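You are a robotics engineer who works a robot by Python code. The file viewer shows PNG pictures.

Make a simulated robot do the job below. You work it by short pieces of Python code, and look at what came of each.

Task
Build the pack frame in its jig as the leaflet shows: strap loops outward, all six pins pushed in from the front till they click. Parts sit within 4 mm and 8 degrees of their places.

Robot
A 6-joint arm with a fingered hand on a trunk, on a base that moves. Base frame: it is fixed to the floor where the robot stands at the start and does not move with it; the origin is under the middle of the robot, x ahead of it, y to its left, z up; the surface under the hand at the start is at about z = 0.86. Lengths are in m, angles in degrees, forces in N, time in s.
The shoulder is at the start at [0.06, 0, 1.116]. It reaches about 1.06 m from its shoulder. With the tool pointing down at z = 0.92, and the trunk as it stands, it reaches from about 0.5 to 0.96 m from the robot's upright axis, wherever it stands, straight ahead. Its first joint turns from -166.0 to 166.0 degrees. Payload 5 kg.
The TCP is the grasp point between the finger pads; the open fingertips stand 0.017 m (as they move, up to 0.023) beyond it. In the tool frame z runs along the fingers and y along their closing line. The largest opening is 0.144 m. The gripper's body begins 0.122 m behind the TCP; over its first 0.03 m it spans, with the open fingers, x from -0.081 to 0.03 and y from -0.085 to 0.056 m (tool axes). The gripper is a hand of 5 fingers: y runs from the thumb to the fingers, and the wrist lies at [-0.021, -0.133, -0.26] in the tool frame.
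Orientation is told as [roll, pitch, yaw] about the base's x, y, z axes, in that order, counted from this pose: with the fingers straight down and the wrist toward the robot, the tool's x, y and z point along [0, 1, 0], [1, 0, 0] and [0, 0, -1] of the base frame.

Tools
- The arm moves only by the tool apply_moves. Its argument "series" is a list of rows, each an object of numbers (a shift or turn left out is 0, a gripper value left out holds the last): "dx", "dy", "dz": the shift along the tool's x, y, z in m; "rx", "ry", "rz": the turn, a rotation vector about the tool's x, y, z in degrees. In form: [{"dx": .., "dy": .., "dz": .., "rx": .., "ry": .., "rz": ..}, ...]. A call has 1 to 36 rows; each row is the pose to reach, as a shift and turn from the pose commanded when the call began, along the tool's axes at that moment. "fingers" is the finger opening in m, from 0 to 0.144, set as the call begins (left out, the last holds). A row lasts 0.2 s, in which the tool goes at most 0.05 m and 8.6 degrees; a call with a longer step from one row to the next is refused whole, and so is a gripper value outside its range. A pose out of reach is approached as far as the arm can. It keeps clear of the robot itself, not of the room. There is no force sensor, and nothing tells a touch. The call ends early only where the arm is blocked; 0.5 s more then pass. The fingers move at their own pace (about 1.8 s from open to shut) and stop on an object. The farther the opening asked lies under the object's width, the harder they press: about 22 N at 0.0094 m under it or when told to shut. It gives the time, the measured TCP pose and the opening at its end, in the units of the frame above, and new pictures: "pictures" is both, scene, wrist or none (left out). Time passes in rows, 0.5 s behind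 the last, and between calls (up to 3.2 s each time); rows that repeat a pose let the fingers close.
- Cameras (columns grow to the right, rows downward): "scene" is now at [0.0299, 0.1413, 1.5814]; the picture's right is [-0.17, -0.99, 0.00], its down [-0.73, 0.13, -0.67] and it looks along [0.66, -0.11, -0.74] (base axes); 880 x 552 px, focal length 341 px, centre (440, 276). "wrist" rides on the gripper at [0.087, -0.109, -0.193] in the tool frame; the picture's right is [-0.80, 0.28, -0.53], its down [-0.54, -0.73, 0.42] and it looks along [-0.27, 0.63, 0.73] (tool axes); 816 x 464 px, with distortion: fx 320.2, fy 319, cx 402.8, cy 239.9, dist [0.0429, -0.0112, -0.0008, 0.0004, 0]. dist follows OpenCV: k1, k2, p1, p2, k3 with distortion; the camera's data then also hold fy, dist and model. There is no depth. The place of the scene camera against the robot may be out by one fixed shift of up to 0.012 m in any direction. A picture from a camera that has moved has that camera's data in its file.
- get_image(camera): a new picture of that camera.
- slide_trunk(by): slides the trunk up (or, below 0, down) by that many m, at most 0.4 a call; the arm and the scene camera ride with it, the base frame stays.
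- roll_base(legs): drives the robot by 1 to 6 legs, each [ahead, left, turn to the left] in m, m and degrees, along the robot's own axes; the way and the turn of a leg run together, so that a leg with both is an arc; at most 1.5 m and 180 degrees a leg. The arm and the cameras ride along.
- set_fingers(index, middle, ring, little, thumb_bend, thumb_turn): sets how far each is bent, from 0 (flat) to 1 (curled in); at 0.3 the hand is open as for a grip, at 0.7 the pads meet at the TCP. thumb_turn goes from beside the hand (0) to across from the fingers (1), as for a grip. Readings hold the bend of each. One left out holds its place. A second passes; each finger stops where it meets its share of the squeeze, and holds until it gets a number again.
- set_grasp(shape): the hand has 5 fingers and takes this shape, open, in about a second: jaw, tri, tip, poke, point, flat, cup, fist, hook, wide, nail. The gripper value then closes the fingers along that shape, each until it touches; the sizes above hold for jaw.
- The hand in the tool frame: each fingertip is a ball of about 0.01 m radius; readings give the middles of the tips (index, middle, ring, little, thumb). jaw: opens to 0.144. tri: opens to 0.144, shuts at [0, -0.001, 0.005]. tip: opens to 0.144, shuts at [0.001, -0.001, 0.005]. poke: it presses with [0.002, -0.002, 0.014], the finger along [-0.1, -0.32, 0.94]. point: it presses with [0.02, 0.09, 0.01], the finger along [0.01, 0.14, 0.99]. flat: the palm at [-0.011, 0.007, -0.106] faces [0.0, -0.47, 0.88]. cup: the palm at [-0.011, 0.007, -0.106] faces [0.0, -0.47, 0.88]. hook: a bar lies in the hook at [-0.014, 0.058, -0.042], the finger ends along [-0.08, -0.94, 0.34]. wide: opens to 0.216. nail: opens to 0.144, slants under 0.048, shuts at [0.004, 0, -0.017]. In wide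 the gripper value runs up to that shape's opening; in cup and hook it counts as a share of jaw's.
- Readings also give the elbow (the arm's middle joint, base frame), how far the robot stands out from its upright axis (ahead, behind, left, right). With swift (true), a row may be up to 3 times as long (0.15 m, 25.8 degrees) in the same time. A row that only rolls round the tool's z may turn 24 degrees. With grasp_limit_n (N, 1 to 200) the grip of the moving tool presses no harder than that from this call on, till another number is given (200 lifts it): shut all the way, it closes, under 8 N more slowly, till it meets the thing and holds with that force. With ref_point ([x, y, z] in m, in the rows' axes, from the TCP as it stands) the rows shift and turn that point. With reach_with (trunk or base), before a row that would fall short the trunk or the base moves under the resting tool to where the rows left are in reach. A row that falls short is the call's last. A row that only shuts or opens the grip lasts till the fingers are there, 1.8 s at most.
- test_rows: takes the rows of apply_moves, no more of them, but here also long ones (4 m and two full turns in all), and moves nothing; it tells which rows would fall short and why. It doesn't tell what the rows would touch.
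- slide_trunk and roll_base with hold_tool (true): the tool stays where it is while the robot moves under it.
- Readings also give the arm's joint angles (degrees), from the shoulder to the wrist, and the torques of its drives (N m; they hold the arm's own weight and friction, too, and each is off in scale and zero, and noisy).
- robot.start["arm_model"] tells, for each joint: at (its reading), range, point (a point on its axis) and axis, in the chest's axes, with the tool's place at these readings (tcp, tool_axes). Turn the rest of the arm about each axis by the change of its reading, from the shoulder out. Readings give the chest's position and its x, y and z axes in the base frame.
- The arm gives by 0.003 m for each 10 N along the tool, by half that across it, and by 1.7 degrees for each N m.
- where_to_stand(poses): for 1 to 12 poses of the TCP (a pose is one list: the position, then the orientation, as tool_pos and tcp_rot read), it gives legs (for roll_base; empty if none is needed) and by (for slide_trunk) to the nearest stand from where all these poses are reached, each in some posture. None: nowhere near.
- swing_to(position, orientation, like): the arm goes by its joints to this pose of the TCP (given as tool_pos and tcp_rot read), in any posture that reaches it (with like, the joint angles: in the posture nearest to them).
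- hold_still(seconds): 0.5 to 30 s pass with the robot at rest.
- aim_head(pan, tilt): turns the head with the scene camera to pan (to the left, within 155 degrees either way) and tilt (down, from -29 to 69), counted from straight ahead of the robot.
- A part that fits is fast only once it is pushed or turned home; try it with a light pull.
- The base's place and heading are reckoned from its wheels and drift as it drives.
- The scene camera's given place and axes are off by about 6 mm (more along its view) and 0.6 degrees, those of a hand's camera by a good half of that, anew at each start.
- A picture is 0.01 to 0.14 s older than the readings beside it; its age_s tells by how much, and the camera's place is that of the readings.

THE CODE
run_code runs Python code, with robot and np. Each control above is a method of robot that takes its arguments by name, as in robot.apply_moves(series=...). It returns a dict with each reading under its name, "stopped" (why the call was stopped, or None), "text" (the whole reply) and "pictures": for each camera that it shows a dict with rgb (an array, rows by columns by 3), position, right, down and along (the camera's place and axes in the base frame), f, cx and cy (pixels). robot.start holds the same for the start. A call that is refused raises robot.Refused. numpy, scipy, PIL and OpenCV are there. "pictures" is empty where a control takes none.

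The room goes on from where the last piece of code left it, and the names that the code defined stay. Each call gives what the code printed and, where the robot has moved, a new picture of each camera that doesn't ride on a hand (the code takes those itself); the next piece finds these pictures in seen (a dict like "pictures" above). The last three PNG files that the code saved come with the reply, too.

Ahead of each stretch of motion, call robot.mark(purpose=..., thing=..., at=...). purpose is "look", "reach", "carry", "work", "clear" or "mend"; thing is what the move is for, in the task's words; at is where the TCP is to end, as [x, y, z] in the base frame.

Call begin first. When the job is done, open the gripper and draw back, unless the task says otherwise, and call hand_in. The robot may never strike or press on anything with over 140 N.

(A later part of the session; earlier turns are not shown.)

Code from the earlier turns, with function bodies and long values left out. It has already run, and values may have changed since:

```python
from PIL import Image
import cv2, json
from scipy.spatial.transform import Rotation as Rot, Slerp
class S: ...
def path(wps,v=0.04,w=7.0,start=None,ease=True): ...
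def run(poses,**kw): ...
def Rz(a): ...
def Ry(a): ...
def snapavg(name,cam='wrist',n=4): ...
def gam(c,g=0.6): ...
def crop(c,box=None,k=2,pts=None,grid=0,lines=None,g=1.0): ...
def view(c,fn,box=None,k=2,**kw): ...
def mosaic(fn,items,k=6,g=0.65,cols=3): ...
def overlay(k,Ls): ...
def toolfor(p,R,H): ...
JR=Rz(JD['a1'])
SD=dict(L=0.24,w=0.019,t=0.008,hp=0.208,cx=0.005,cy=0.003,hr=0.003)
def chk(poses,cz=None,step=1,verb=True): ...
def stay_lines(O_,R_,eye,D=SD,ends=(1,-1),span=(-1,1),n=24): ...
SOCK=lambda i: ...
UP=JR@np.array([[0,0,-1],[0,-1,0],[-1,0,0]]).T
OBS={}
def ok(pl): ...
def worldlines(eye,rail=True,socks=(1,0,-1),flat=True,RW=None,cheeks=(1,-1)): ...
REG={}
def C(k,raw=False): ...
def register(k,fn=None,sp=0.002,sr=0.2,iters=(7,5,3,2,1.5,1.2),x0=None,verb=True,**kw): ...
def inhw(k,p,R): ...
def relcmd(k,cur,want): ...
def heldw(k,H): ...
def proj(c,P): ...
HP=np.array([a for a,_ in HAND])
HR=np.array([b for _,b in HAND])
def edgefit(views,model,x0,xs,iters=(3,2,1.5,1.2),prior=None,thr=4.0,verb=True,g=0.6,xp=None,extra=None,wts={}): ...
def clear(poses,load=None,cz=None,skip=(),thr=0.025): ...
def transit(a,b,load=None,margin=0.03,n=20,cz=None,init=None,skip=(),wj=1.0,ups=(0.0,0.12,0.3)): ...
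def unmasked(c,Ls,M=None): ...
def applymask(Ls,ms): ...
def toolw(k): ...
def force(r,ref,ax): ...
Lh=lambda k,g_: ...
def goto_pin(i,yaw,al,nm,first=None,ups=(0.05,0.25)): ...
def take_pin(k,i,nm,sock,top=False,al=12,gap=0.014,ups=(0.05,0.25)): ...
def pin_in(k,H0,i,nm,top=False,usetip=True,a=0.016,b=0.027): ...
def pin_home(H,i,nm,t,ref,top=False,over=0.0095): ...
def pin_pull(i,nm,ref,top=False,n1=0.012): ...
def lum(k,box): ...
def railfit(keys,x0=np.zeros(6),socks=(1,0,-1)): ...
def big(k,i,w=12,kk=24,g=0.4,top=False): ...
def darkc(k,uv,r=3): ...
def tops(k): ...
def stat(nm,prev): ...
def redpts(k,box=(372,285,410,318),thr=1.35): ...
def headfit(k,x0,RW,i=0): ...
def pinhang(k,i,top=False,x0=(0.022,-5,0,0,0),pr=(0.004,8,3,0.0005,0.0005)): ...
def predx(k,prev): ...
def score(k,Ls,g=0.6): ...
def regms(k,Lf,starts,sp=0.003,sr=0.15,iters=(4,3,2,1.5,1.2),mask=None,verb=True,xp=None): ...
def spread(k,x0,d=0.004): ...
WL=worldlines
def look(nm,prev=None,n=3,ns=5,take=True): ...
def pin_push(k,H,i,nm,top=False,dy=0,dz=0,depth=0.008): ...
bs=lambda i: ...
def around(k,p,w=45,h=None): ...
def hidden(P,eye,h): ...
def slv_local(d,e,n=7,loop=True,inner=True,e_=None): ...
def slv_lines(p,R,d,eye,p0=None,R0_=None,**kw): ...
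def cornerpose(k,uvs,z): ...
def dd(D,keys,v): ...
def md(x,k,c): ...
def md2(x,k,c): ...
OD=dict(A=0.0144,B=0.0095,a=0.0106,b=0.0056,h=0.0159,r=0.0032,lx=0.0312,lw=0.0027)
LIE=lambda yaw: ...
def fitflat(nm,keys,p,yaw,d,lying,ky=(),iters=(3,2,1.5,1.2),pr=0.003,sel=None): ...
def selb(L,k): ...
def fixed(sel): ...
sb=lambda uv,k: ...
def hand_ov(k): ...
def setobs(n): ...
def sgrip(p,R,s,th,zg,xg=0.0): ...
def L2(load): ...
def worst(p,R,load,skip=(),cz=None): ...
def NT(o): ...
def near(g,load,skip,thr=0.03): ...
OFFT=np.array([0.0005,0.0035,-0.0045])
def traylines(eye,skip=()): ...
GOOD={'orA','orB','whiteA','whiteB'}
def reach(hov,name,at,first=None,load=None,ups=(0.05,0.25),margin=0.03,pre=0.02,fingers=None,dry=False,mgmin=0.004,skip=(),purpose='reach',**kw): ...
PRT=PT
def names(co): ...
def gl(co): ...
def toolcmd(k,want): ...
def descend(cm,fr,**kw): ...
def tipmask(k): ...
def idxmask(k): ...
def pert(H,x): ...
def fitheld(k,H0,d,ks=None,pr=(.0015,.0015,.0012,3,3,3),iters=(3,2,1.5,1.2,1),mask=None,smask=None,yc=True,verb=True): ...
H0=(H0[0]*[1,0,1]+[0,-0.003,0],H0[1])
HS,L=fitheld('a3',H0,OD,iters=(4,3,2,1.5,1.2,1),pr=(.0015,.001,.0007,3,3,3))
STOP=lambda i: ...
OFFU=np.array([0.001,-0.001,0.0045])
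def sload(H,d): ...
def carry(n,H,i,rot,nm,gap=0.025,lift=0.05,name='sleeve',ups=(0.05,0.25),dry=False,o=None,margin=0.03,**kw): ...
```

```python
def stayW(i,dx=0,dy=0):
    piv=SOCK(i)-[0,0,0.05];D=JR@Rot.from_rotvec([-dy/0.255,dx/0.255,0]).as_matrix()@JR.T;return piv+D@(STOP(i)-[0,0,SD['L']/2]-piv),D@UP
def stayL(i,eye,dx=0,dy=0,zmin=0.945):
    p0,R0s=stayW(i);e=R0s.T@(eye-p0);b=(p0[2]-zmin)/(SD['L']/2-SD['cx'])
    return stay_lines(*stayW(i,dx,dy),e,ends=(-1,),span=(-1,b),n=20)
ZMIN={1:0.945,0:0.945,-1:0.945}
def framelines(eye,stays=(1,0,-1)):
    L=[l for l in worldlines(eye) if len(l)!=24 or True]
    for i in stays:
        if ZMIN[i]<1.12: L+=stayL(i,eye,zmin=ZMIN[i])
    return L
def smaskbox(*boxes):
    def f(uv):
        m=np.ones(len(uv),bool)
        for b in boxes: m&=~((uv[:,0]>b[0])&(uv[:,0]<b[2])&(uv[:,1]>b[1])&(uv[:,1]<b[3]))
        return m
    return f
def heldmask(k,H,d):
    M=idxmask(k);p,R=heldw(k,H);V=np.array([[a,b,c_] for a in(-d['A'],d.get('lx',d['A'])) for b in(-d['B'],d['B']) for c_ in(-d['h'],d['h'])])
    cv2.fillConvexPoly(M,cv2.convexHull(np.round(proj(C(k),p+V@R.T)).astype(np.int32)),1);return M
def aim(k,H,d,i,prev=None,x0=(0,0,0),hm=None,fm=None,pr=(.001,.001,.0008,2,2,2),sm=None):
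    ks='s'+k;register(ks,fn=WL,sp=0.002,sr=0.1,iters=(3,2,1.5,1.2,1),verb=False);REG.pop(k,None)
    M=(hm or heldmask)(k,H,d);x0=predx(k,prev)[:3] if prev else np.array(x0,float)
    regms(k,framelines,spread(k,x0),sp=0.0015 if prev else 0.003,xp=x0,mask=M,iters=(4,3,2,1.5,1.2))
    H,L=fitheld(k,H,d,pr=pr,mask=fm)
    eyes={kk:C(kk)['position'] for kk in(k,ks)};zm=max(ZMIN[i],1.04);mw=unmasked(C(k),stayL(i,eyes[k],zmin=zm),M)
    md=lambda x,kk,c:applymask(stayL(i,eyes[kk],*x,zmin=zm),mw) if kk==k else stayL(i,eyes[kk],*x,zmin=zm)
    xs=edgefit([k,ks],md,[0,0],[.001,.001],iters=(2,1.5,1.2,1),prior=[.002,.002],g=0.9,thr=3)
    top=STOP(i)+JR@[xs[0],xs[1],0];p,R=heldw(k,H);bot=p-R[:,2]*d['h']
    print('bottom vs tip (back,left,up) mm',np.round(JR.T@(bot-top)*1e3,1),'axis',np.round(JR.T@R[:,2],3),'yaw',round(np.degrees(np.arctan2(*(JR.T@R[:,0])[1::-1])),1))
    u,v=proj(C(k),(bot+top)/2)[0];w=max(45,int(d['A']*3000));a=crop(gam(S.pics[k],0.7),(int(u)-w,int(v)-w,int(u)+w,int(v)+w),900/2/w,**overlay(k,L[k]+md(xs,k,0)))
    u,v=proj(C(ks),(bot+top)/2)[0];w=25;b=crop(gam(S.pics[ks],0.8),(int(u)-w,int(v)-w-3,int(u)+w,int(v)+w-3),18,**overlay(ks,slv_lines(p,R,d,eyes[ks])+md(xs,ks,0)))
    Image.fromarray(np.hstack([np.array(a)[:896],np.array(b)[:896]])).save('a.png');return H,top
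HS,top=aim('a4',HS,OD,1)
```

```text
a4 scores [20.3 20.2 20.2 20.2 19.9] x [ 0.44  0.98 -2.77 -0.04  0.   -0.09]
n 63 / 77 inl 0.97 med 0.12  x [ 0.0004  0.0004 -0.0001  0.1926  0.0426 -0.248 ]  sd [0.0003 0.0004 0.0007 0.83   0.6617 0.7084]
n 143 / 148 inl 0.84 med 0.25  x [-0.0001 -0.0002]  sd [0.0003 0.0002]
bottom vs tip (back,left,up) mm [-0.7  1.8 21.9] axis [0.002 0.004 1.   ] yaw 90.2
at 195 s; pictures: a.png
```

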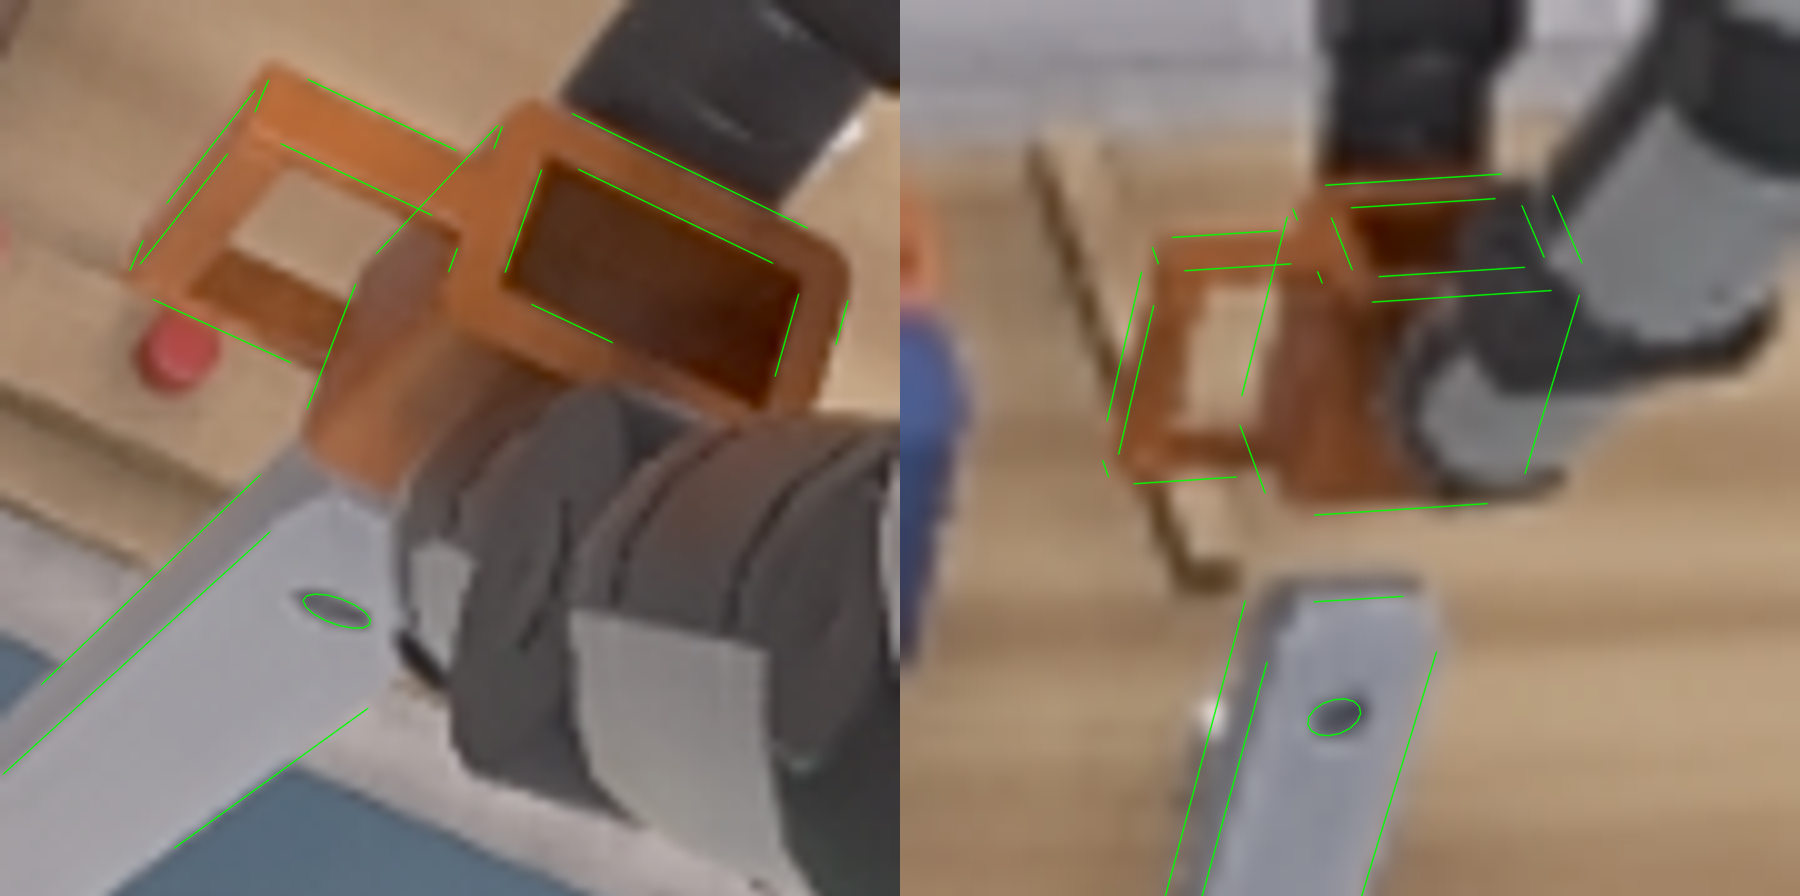

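```python
def thread(k,H,d,top,rot,nm,depth=0.015,dx=0,dy=0,name='sleeve',fm=None,**kw):
    p,R=heldw(k,H);gap=p[2]-d['h']-top[2];want=(top+JR@[dx,dy,0]+[0,0,gap+d['h']],JR@Rz(rot));cm=relcmd(k,(p,R),want)
    robot.mark(purpose='carry',thing=name,at=(cm[0]-[0,0,gap+depth]).tolist())
    zs=[gap*0.3,gap*0.65,gap-0.002,gap+0.003,gap+0.003+(depth-0.003)*0.5,gap+depth];p0,R0c=S.p.copy(),S.R.copy();rv=Rot.from_matrix(R0c.T@cm[1]).as_rotvec()
    r=run([(p0+(cm[0]-p0)*f-[0,0,z],R0c@Rot.from_rotvec(rv*f).as_matrix()) for z,f in zip(zs,(0.7,1,1,1,1,1))],**kw)
    snapavg(nm,n=2);snapavg('s'+nm,'scene',n=3);H2_,_=fitheld(nm,H,d,mask=fm(nm) if fm else None);print('slip mm',np.round((H2_[0]-H[0])*1e3,1),'deg',np.round(Rot.from_matrix(H2_[1]@H[1].T).as_rotvec(degrees=True),1),r['fingertips'][::4])
    u,v=proj(C('s'+k),top)[0];w=25
    a=crop(gam(S.pics[nm],0.7),(325,255,445,375),7.5);b=crop(gam(S.pics['s'+nm],0.8),(int(u)-w,int(v)-w,int(u)+w,int(v)+w),18)
    Image.fromarray(np.hstack([np.array(a)[:896],np.array(b)[:896]])).save('a.png');return H2_
HS2=thread('a4',HS,OD,top,90,'a5',dy=0.0004,name='orange strap sleeve')
```

```text
t 196.2 stop None pos [0.6371 0.4615 1.155 ] rpy [7.8, -0.2, -6.3] err mm [-0.2 -1.2  2.8] deg [-0.3   0.24 -0.28] open 0.013 q [30.7, -12.6, 0.0, 124.9, 20.7, 46.2, -53.8] tq [-1.55, -15.27, -0.33, -18.28, 1.01, -0.47, -0.23]
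n 68 / 81 inl 0.91 med 0.15  x [-0.      0.0001 -0.     -0.0997 -0.07    0.1167]  sd [0.0004 0.0006 0.0009 0.7695 0.7311 0.7643]
slip mm [-0.   0.1 -0. ] deg [-0.1 -0.1  0.1] [[0.0023, 0.0156, 0.0061], [0.0009, -0.0203, 0.0037]]
at 196 s; pictures: scene, a.png
```

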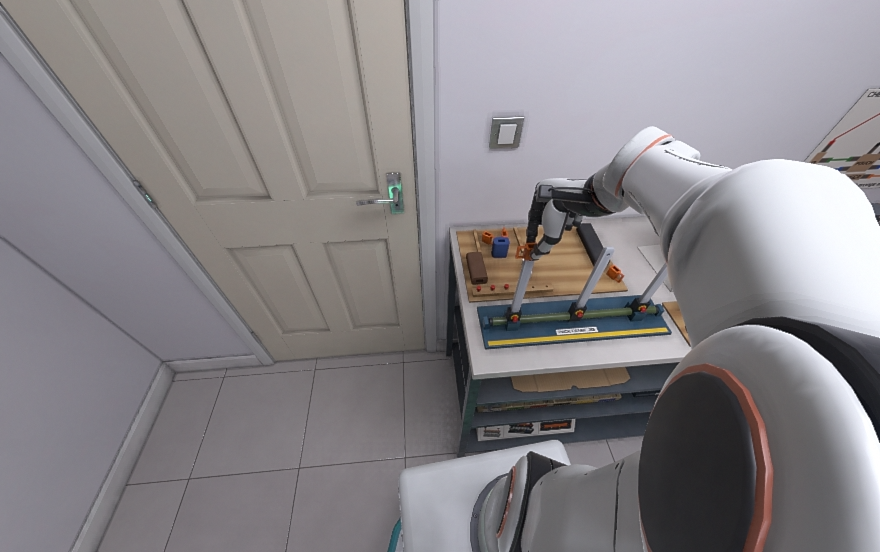

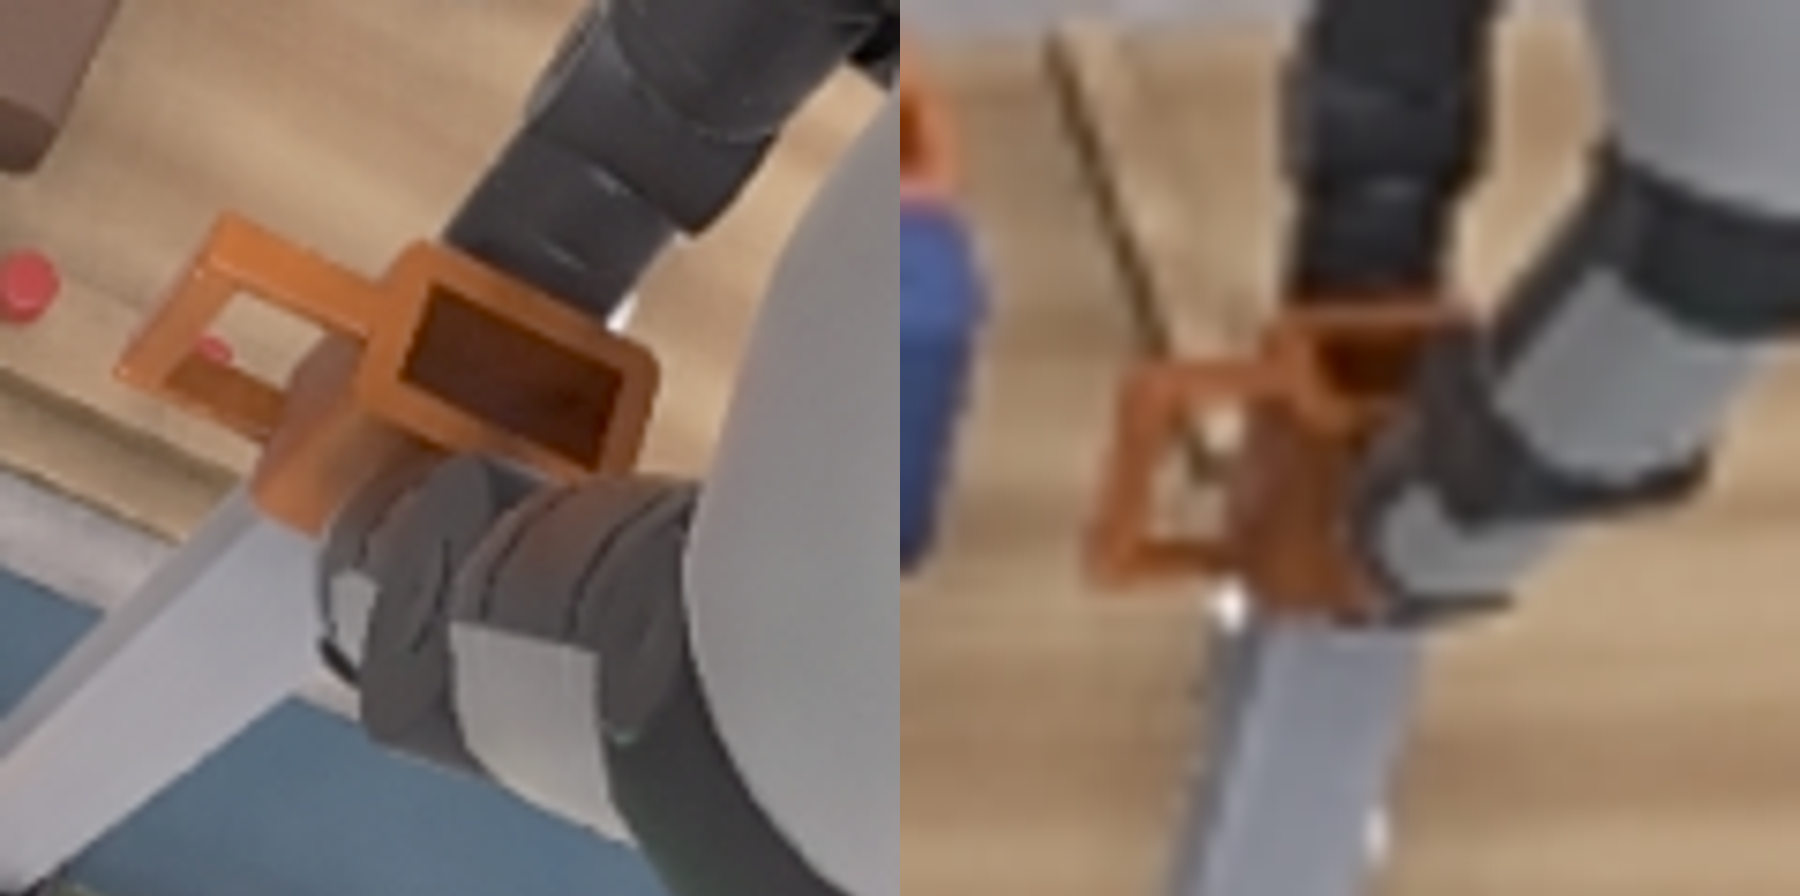

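```python
def slidepl(D,dth,over=0.055,v=0.028,pin=None):
    """down by D, turning the hand by dth about the pinch's axis during the first part"""
    ft=np.array(S.last['fingertips']);pp=ft[[0,4]].mean(0) if pin is None else pin;c0=S.p+S.R@pp;zs=[];z=0
    while z<D-1e-6:
        st=min(0.006+0.5*z if z<0.02 else (0.017 if z<over and dth else v),max(0.005,(D-z)*0.55));z=min(D,z+st);zs.append(z)
    out=[]
    for z in zs:
        f=np.clip((z-0.004)/over,0,1);R=S.R@Ry(dth*f);out.append((c0-[0,0,z]-R@pp,R))
    return out
pl=slidepl(0.1865,19);print(len(pl),(pl[-1][1].T@[0,0,1]))
chk(pl);clear(pl,None,thr=0.025)
```

```text
12 [ 0.4559  0.0071 -0.89  ]
n 12 min margin 68 max dq 7 d 0.397..0.422 min q6 45 end [  41.   16.  130.   64.   48. -103.]
near {'stay0': '15 #17 @0.69', 'stay1': '15 #2 @0.62'}
at 196 s; pictures: none, as the robot has not moved
```

```python
assert ok(pl);robot.mark(purpose='carry',thing='orange strap sleeve',at=pl[-1][0].tolist())
r=run(pl,fingers=0.0,grasp_limit_n=4);print(r['fingertips'][::4])
snapavg('a6',n=2);snapavg('sa6','scene',n=3)
a=crop(gam(S.pics['a6'],0.7),(285,235,465,415),5);b=crop(gam(S.pics['sa6'],0.8),(480,245,580,345),9)
Image.fromarray(np.hstack([np.array(a)[:896],np.array(b)[:896]])).save('a.png')
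```

```text
t 198.9 stop None pos [0.6383 0.4605 0.9704] rpy [27.0, -0.5, -6.2] err mm [ 1.1 -0.9  5.7] deg [-0.13 -0.08 -0.18] open 0.0164 q [41.6, 15.3, 0.0, 130.3, 63.5, 48.5, -102.0] tq [-2.15, -22.01, -0.44, -12.31, 1.16, 2.32, -0.22]
[[0.0013, 0.0163, 0.0058], [0.0009, -0.0203, 0.0037]]
at 199 s; pictures: scene, a.png
```

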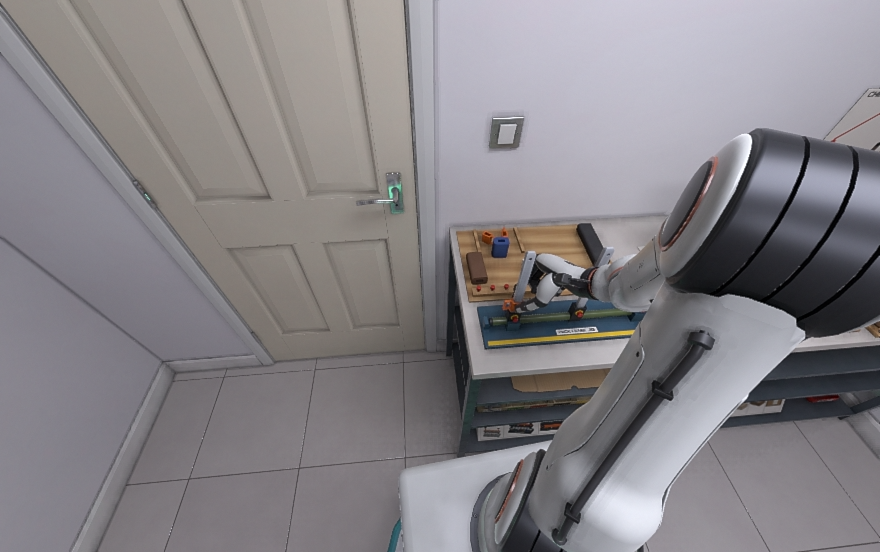

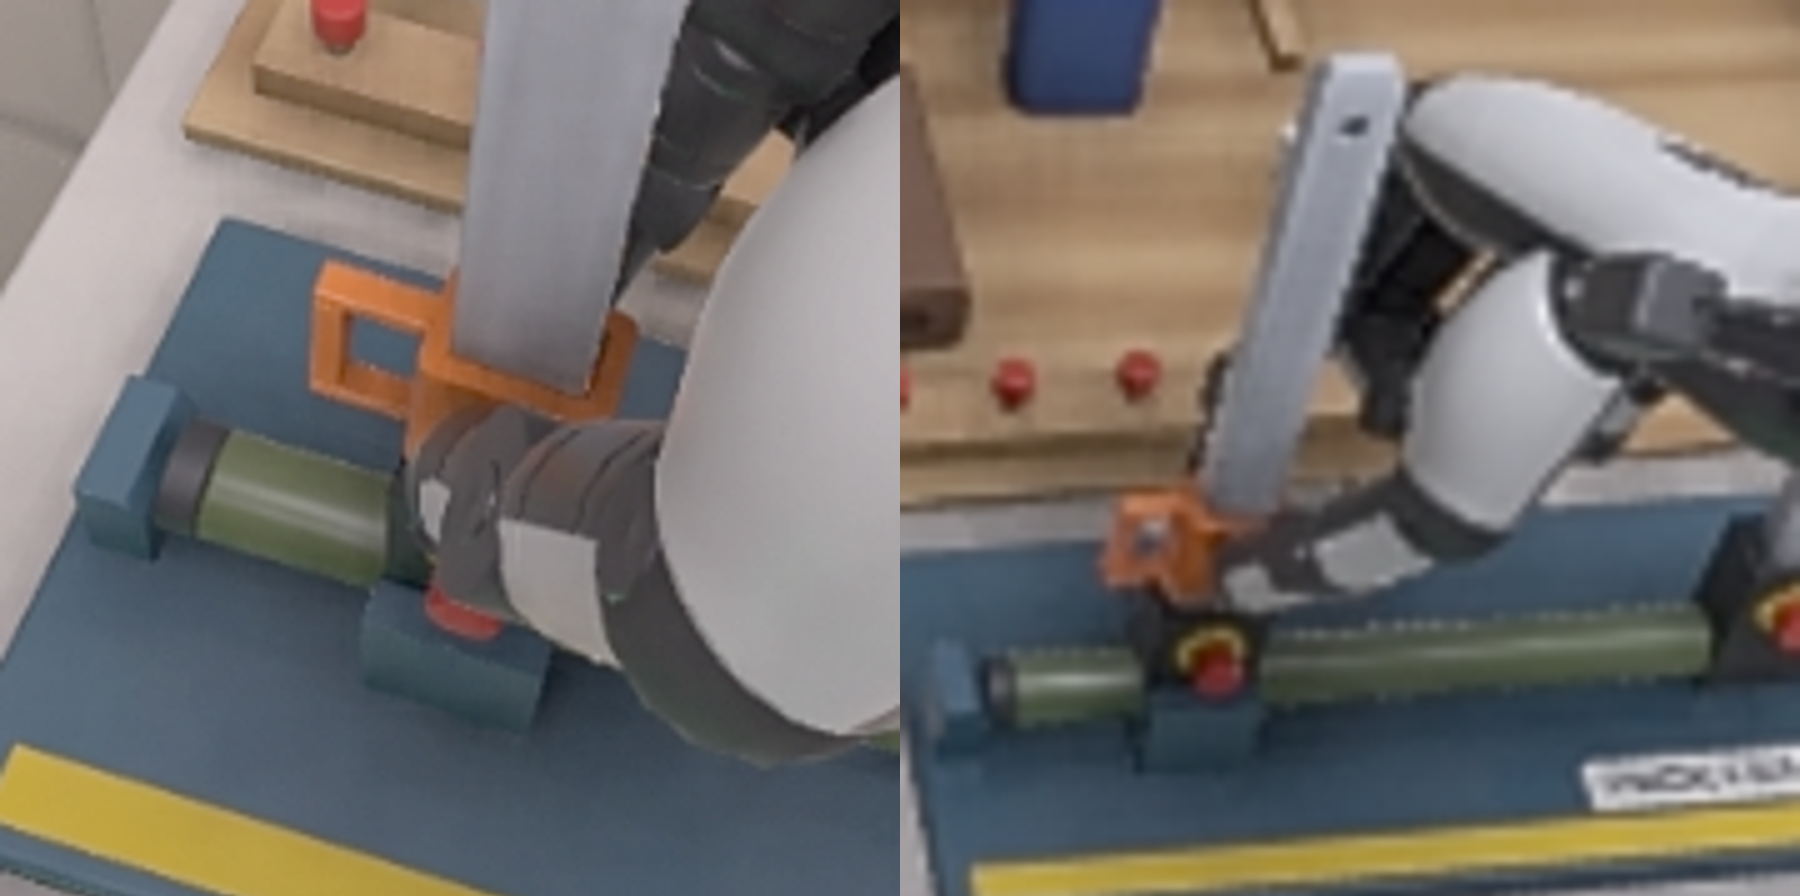

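```python
def TT(o):   # tri fingertips
    L=[]
    for x_,s in((0.012,1),(-0.012,1),(0,-1)): L+=[((x_,-0.001+s*(o/2+0.0107),0.005),0.0105),((x_,-0.001+s*(o/2+0.012),0.012),0.0055),((x_,-0.001+s*(o/2+0.019),-0.012),0.012),((x_,-0.001+s*(o/2+0.026),-0.03),0.0135)]
    return L
def pgrip(n,th,along=0.0,up=0.001,s=1):
    p,R,d=PRT[n];Rg=np.array([s*R[:,2],np.cross([0,0,1],s*R[:,2]),[0,0,1]]).T;return sgrip(p,Rg,1,th,up,along)
def inh(g,p,R): return g[1].T@(p-g[0]),g[1].T@R
DOWNR=JR@np.array([[0,-1,0],[-1,0,0],[0,0,-1.]]).T   # pad frame on the stay: its +z down, its +y (the face that lay up) to the front
print(np.linalg.det(DOWNR),DOWNR)
for n,i,zf in(('black',0,0.9346+0.084),('brown',1,0.9346+0.032+0.0514)):
  for th in(0,10,15,20):
    for al in(0,-0.02):
        g=pgrip(n,th,al);H=inh(g,*PRT[n][:2]);d=PRT[n][2];q_=np.abs((HP-H[0])@H[1])-[d['A'],d['B'],d['h']];own=(np.linalg.norm(np.maximum(q_,0),axis=1)-HR)
        print(n,th,al,near(g,TT(0.065),(n,'table')),'own %.0f %.0f'%(own[9]*1e3,own[10]*1e3),'||',' | '.join(near(toolfor(np.r_[SOCK(i)[:2],z],DOWNR,H),None,(),0.03) for z in(1.165+d['h'],zf)))
```

```text
1.0000000000000002 [[-0.0795 -0.9968  0.    ]
 [-0.9968  0.0795  0.    ]
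 [ 0.      0.     -1.    ]]
black 0 0 m0 q(-60,78,60) stay0:26#30 own 39 55 || m42 q(40,122,95)  | m49 q(40,115,71) 
black 0 -0.02 m19 q(-59,71,66)  own 39 55 || m41 q(40,122,98)  | m48 q(40,115,73) 
black 10 0 m43 q(-58,55,82)  own 30 43 || m48 q(38,115,111)  | m58 q(43,105,87) 
black 10 -0.02 m58 q(-59,52,86)  own 30 44 || m47 q(38,116,113)  | m57 q(42,106,88) 
black 15 0 m58 q(-59,47,92)  own 25 35 || m51 q(36,113,118)  | m62 q(43,101,94) 
black 15 -0.02 m61 q(-61,44,96) stay0:29#32 own 25 39 || m50 q(36,114,120)  | m61 q(42,102,96) 
black 20 0 m59 q(-63,39,103) stay0:23#32 own 20 28 || m46 q(34,111,125)  | m66 q(42,98,102) 
black 20 -0.02 m56 q(-66,37,107) stay0:18#33 orB:23#9 own 20 35 || m44 q(34,112,127)  | m65 q(42,98,104) 
brown 0 0 m69 q(-62,75,100) blue:24#39 own 40 56 || m5 q(57,107,95)  | m27 q(57,109,58) 
brown 0 -0.02 m69 q(-62,73,102)  own 41 62 || m10 q(57,107,99)  | m20 q(57,109,61) 
brown 10 0 m54 q(-66,63,118) blue:30#38 own 31 48 || m22 q(55,98,114)  | m16 q(61,97,77) 
brown 10 -0.02 m51 q(-67,61,121)  own 37 58 || m30 q(55,99,117)  | m11 q(61,97,81) 
brown 15 0 m43 q(-70,58,128) pin1:28#9 own 27 45 || m35 q(53,95,123)  | m15 q(62,92,87) 
brown 15 -0.02 m41 q(-71,56,131) pin1:25#9 own 36 57 || m43 q(53,96,126)  | m11 q(61,92,90) 
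brown 20 0 m33 q(-76,53,139) pin1:21#9 pin2:30#9 own 23 42 || m40 q(51,92,131)  | m17 q(62,87,97) 
brown 20 -0.02 m30 q(-77,53,142) pin1:19#9 pin2:27#43 holder:29#42 own 34 56 || m37 q(50,93,134)  | m15 q(61,87,100)
at 199 s; pictures: none, as the robot has not moved
```

```python
def stack(i,z0,z1,d,name,rot=90):
    p=np.r_[SOCK(i)[:2],(z0+z1)/2];R=JR@Rz(rot);PRT[name]=(p,R,d);setobs(name);ZMIN[i]=z1+0.012
def leave(hov,name,at,out,load,fingers,ups=(0.05,0.25),dry=False,margin=0.03,pre=0,purpose='reach',**kw):
    """opens, draws back along the offsets in out, and goes on to hov"""
    ex=[(S.p+np.array(o,float),S.R) for o in out];tr=transit(ex[-1],(hov[0]+[0,0,pre],hov[1]),load=load,margin=margin,ups=ups)
    head=[(S.p,S.R)]+path(ex,v=0.04,w=8.4)[:];pl=path(tr+([hov] if pre else []),w=8.4,start=ex[-1],v=0.045)
    full=[(S.p,S.R)]+path(ex+tr+([hov] if pre else []),w=8.4,v=0.045);chk(full);mg=clear(full,load,thr=0.022)
    if dry: return full
    assert ok(full)
    nx=1+int(np.argmin([np.linalg.norm(p-ex[-1][0]) for p,_ in full[1:]]))
    if len(full)<=36:
        robot.mark(purpose='clear' if purpose is None else purpose,thing=name,at=np.array(at).tolist());return run(full,fingers=fingers,**kw)
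    robot.mark(purpose='clear',thing=S.thing,at=full[nx][0].tolist());run(full[:nx+1],fingers=fingers,**kw)
    robot.mark(purpose=purpose,thing=name,at=np.array(at).tolist());return run(full[nx+1:])
S.thing='orange strap sleeve'
gK=pgrip('black',12,-0.01);hov=(gK[0]+[0,0,0.07]+OFFT,gK[1]);print(near(hov,TT(0.144),('table',),0.05))
stack(1,0.9346,0.9664,OD,'L1');PRT.pop('orA');GOOD.discard('orA')
pl=leave(hov,'black pad',gK[0],[[0,0,0.05],[0,-0.002,0.13],[0,-0.01,0.21]],NT(0.045),0.045,dry=True)
```

```text
m62 q(-57,55,82) leaflet:35#39
transit cost 0.14 viol 0.3 mm len 0.46 zmax 1.17
n 20 min margin 62 max dq 14 d 0.397..0.700 min q6 48 end [ 29.  55.  60. -57.  55.  82.]
near {'stay0': '14 #17 @0.09', 'stay1': '15 #2 @0.00', 'L1': '13 #37 @0.00'}
at 199 s; pictures: none, as the robot has not moved
```

```python
def letgo(thing,out,fingers,load=None,**kw):
    ex=[(S.p+np.array(o,float),S.R) for o in out];pl=[(S.p,S.R)]+path(ex,v=0.045,w=8.4);chk(pl);clear(pl,load,thr=0.015);assert ok(pl)
    robot.mark(purpose='clear',thing=thing,at=pl[-1][0].tolist());return run(pl,fingers=fingers,**kw)
letgo('orange strap sleeve',[[0,0,0.05],[0,-0.002,0.13],[0,-0.01,0.21]],0.05,NT(0.05),grasp_limit_n=200)
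snapavg('sa7','scene',n=3)
reach(hov,'black pad',gK[0],load=NT(0.1),pre=0,fingers=0.11)
r=robot.set_grasp(shape='tri');S.last=r;print(r['fingertips'],r['opening'])
snapavg('b1',n=3)
k='sa7';register(k,fn=WL,sp=0.002,sr=0.1,iters=(3,2,1.5,1.2,1),verb=False)
mosaic('b.png',[(S.pics[k],(490,285,540,330)),(S.pics[k],(490,285,540,330),overlay(k,slv_lines(*PRT['L1'],C(k)['position'])))],k=16,g=0.8)
view(gam(S.pics['b1'],0.7),'a.png',None,2,**overlay('b1',traylines(C('b1')['position'])+slv_lines(*PRT['black'],C('b1')['position'])))
```

```text
n 7 min margin 69 max dq 8 d 0.397..0.459 min q6 48 end [ 42.  -4. 119.  33.  67. -71.]
near {'stay0': '14 #17 @0.29'}
t 202.0 stop None pos [0.6377 0.4507 1.1828] rpy [26.8, -0.6, -6.4] err mm [ 0.5 -0.7  8.1] deg [-0.34 -0.15 -0.38] open 0.0488 q [42.5, -4.8, 0.0, 118.3, 32.1, 67.1, -70.3] tq [-0.89, -17.65, -0.29, -17.22, 2.0, 1.29, -0.32]
transit cost 0.14 viol 0.0 mm len 0.45 zmax 1.17
n 15 min margin 62 max dq 13 d 0.475..0.700 min q6 55 end [ 29.  55.  60. -57.  55.  82.]
near {}
t 206.0 stop None pos [0.8653 0.1243 0.959 ] rpy [11.9, 0.0, -96.7] err mm [ 1.5 -1.   2.6] deg [ 0.01  0.1  -0.1 ] open 0.1123 q [28.8, 54.5, 0.0, 60.5, -57.1, 55.7, 81.8] tq [-1.38, -38.84, 0.21, -17.94, -2.19, -0.57, -0.18]
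[[0.0114, 0.0808, 0.0054], [-0.0121, 0.0741, 0.0063], [-0.0353, -0.0103, -0.0788], [-0.051, -0.0125, -0.0877], [-0.0001, -0.0821, 0.0026]] 0.1332
at 207 s; pictures: scene, b.png, a.png
```

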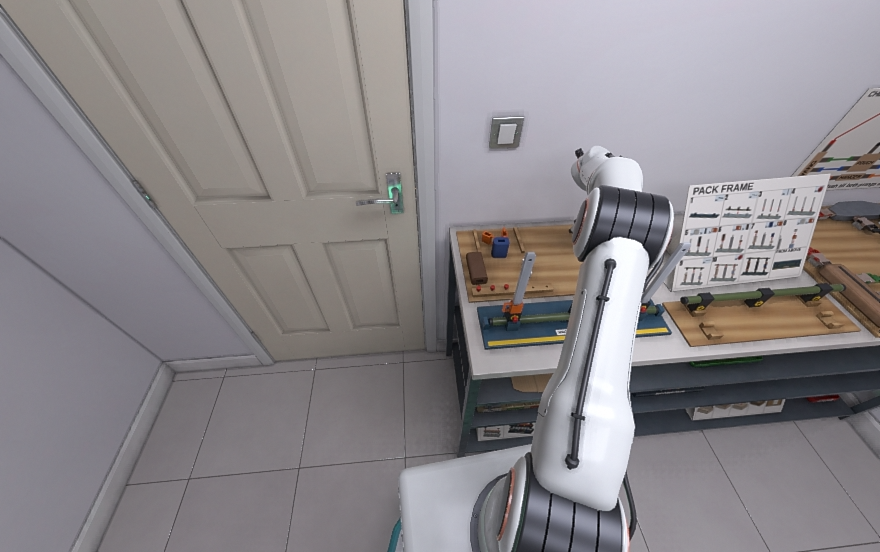

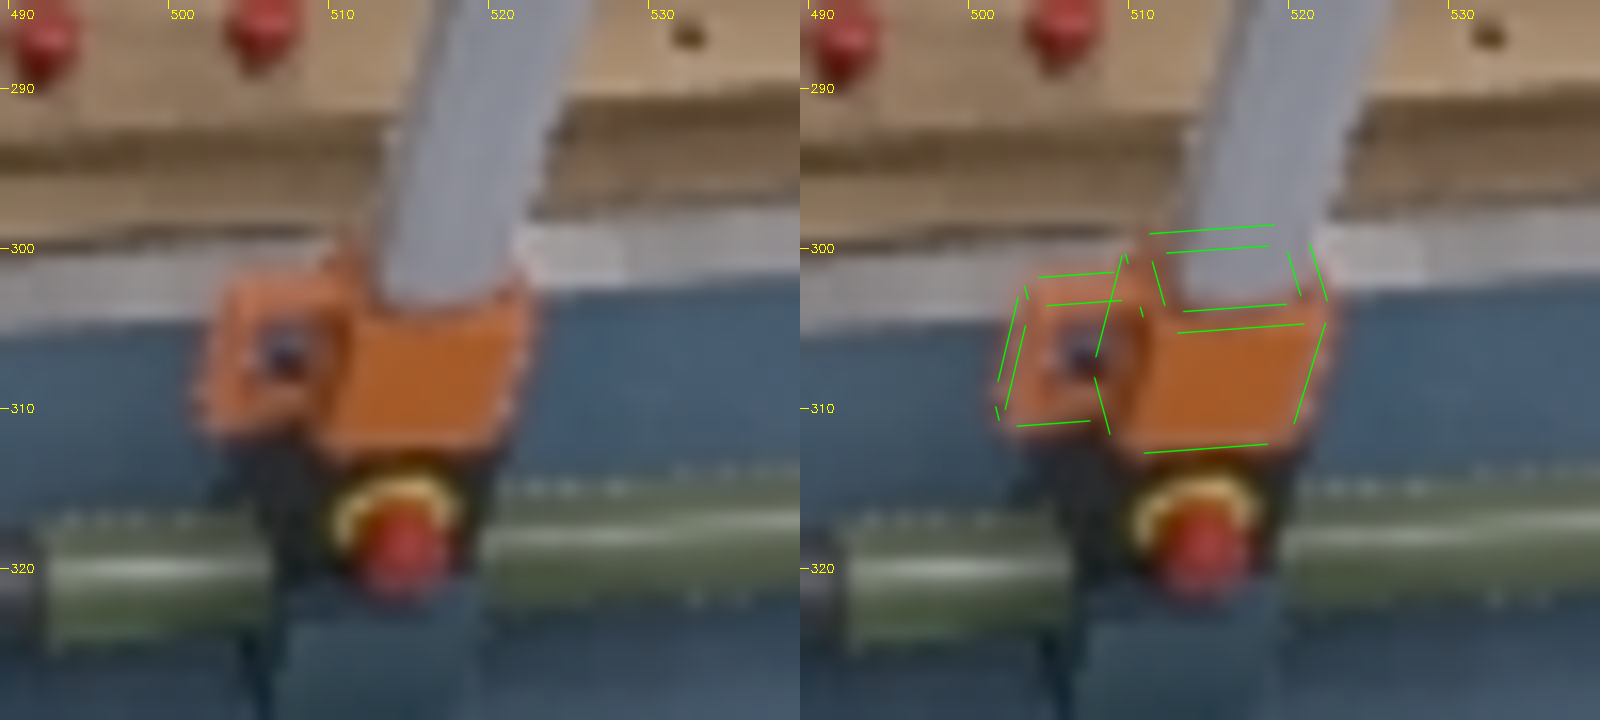

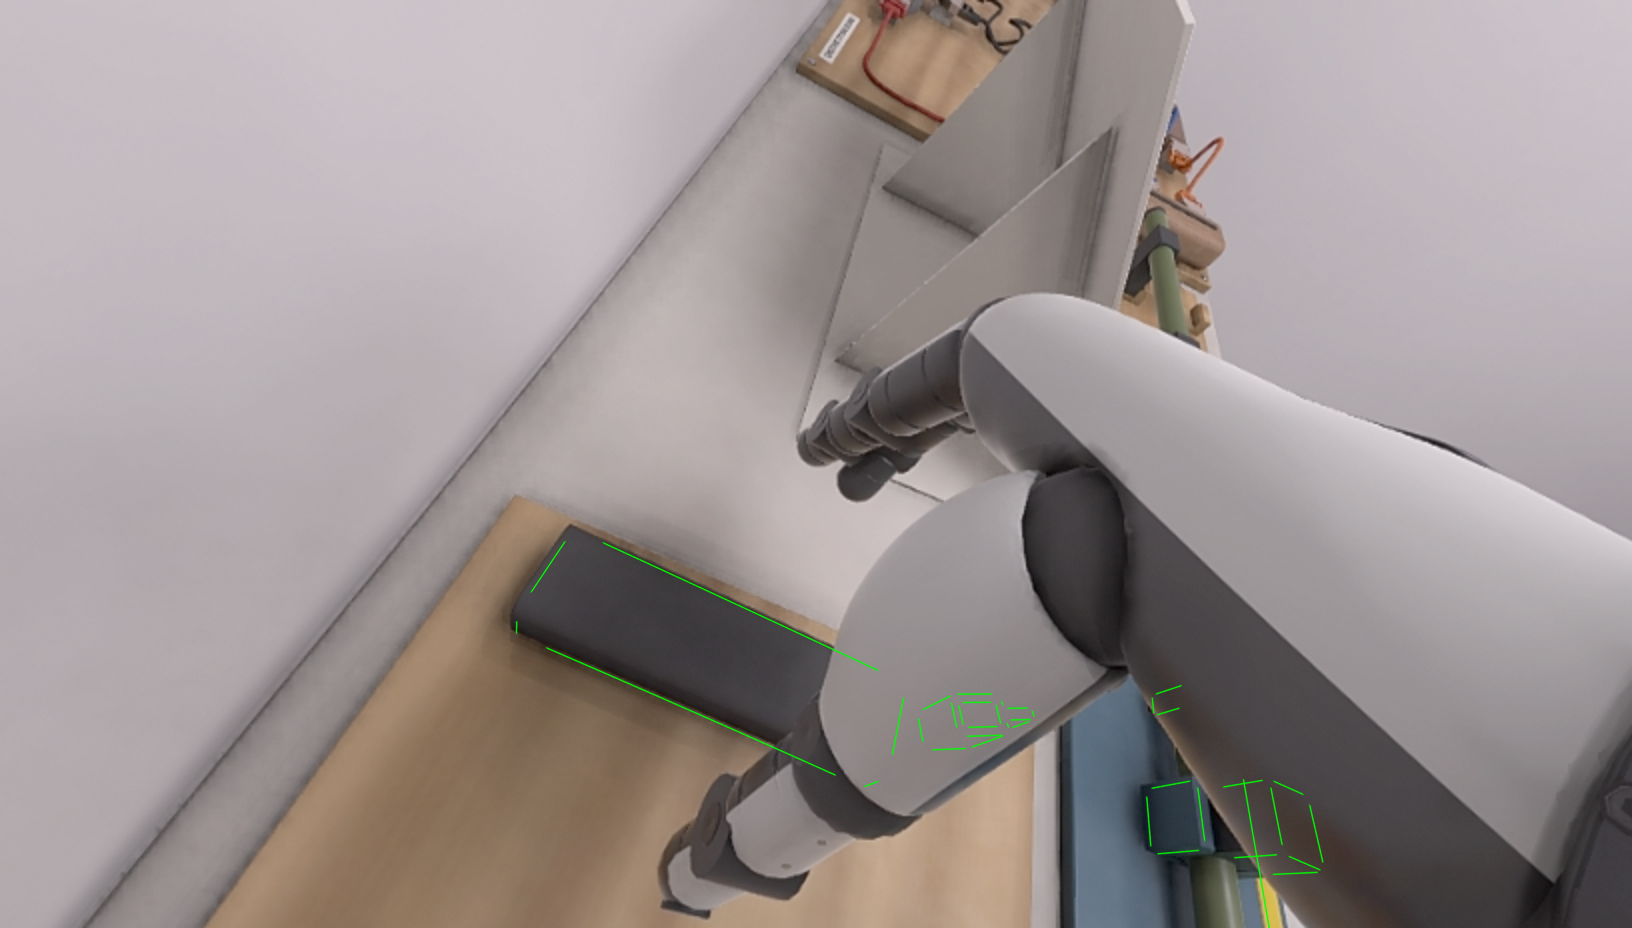

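```python
def bodymask():
    M=np.zeros((464,816),np.uint8)
    cv2.fillPoly(M,[np.array([(408,345),(421,288),(436,255),(440,235),(470,160),(495,143),(540,146),(816,262),(816,464),(650,464),(560,342),(440,422),(400,452),(330,460),(330,425),(360,385),(385,378)],np.int32)],1);return M
GOOD.add('black')
x,Ls=regms('b1',traylines,spread('b1',[0,0,0],0.002),mask=bodymask(),sp=0.002)
cm=toolcmd('b1',gK);print(cm[0]-S.p)
r=descend(cm,[0.08,0.24,0.44,0.63,0.8,0.93,1.0],fingers=0.066);print(r['fingertips'])
snapavg('b2',n=2)
x,Ls=regms('b2',traylines,spread('b2',predx('b2','b1')[:3],0.002),xp=predx('b2','b1')[:3],sp=0.0015,mask=bodymask())
Hh=inhw('b2',*PRT['black'][:2]);ft=np.array(r['fingertips']);print('tips in pad',np.round((ft[[0,1,4]]-Hh[0])@Hh[1]*1e3,1))
view(gam(S.pics['b2'],0.7),'a.png',(200,150,520,440),3.3,**overlay('b2',Ls))
```

```text
b1 scores [20.8 20.7 20.7 20.6 18. ] x [-2.34  1.11 -0.95  0.03  0.15 -0.06]
[-0.0006 -0.005  -0.0689]
t 208.9 stop None pos [0.8629 0.1175 0.8913] rpy [11.9, 0.0, -96.7] err mm [-0.3 -2.8  3.7] deg [ 0.05  0.34 -0.04] open 0.065 q [29.4, 60.1, 0.0, 60.5, -59.2, 50.5, 88.1] tq [-1.35, -40.31, 0.27, -17.04, -2.24, -0.47, -0.17]
[[0.0118, 0.0424, 0.0059], [-0.0121, 0.043, 0.0061], [-0.035, -0.0094, -0.0778], [-0.0523, -0.0113, -0.0877], [-0.0004, -0.0454, 0.0051]]
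b2 scores [20.9 20.5 18.7 18.4  6. ] x [-2.22  0.16 -2.63 -0.08  0.1  -0.03]
tips in pad [[-46.4   2.   -1.4]
 [-47.   -3.2 -24.7]
 [ 41.4   0.1 -13.6]]
at 209 s; pictures: scene, a.png
```

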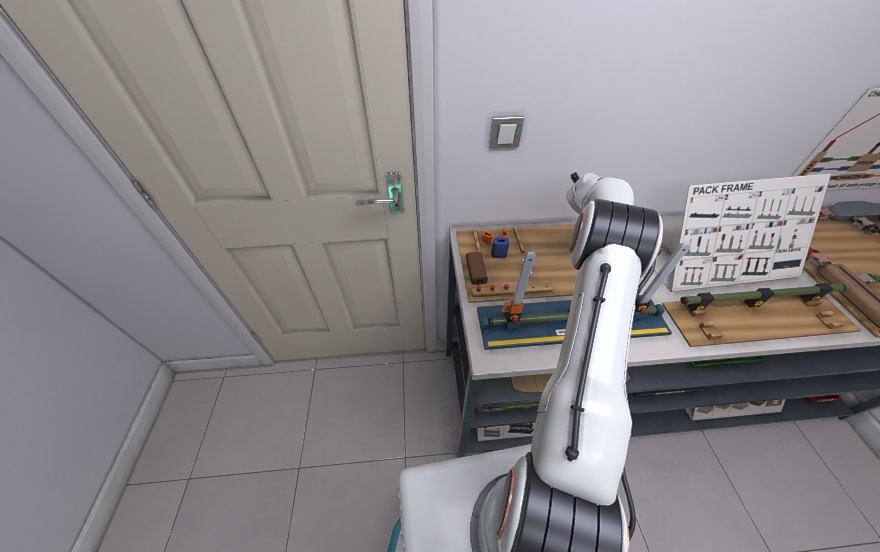

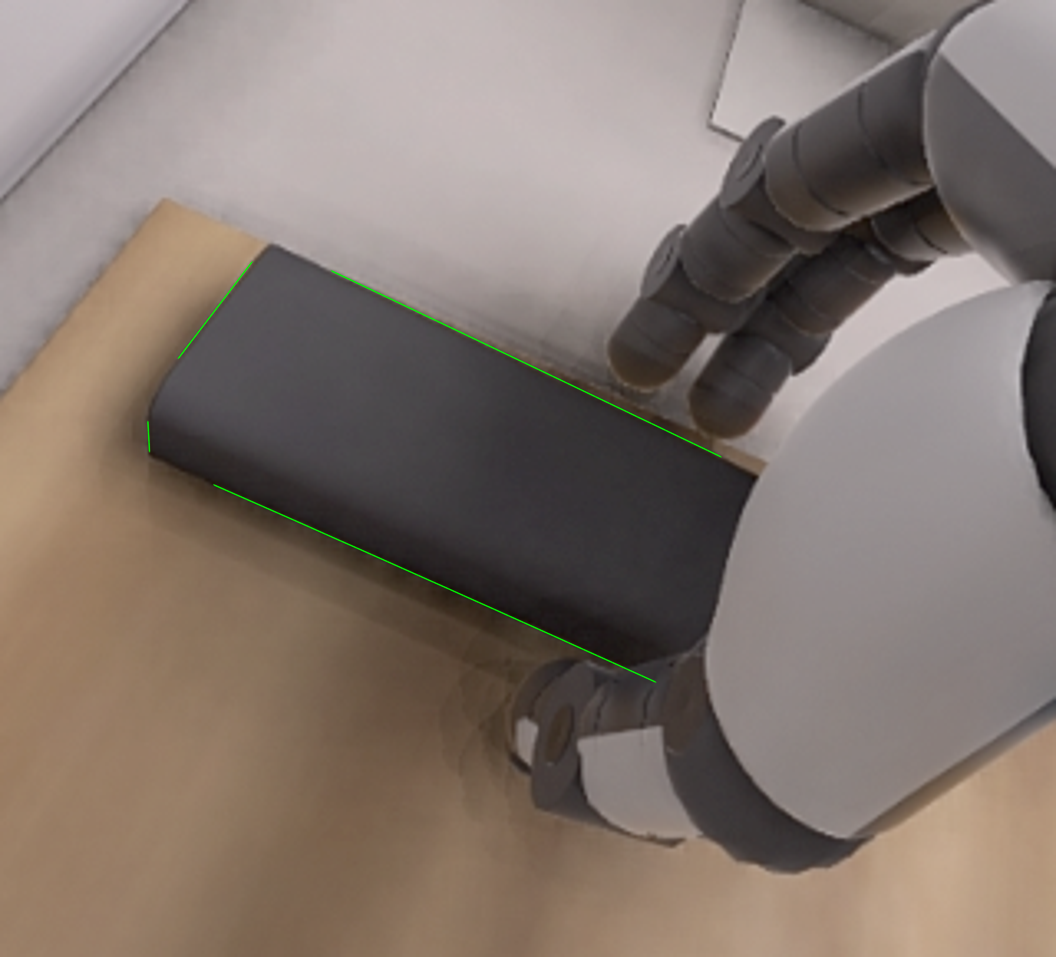

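```python
p1_=S.p+[0.0003,0.002,0.0005]
r=run([(p1_,S.R),(p1_,S.R),(p1_,S.R)],fingers=0.0,grasp_limit_n=18);print(r['opening'],r['fingertips'])
snapavg('b3',n=3);refK=r
ft=np.array(r['fingertips']);Hk0=inhw('b2',*PRT['black'][:2]);Hk0=(Hk0[0]*[1,0,1]+[0,(ft[0,1]+ft[1,1])/4+ft[4,1]/2+0.0005,0],Hk0[1]);REG['b3']=REG['b2']
HK,L=fitheld('b3',Hk0,PRT['black'][2],iters=(5,3,2,1.5,1.2,1),pr=(.002,.0008,.001,1,1,2));print(HK)
view(gam(S.pics['b3'],0.7),'a.png',(200,150,520,440),3.3,**overlay('b3',L['b3']))
```

```text
t 210.0 stop None pos [0.8643 0.119  0.8934] rpy [11.9, 0.0, -96.7] err mm [ 0.8 -3.3  5.3] deg [ 0.05  0.34 -0.04] open 0.0439 q [29.2, 59.9, 0.0, 60.7, -59.3, 50.6, 88.4] tq [-1.73, -39.56, -0.02, -17.42, -2.09, -0.34, -0.3]
0.0439 [[0.0119, 0.0313, 0.0061], [-0.0128, 0.0312, 0.0049], [-0.035, -0.0094, -0.0778], [-0.0523, -0.0113, -0.0877], [0.0005, -0.0358, 0.0048]]
n 45 / 66 inl 0.73 med 0.31  x [-0.0002 -0.0007  0.0005  0.1155 -0.2412 -1.284 ]  sd [0.0003 0.0004 0.0008 0.9785 0.8152 0.5656]
(array([ 0.0126, -0.0025,  0.0086]), array([[-0.0202,  0.2109,  0.9773],
       [-0.9998, -0.0012, -0.0204],
       [-0.0032, -0.9775,  0.2108]]))
at 210 s; pictures: scene, a.png
```

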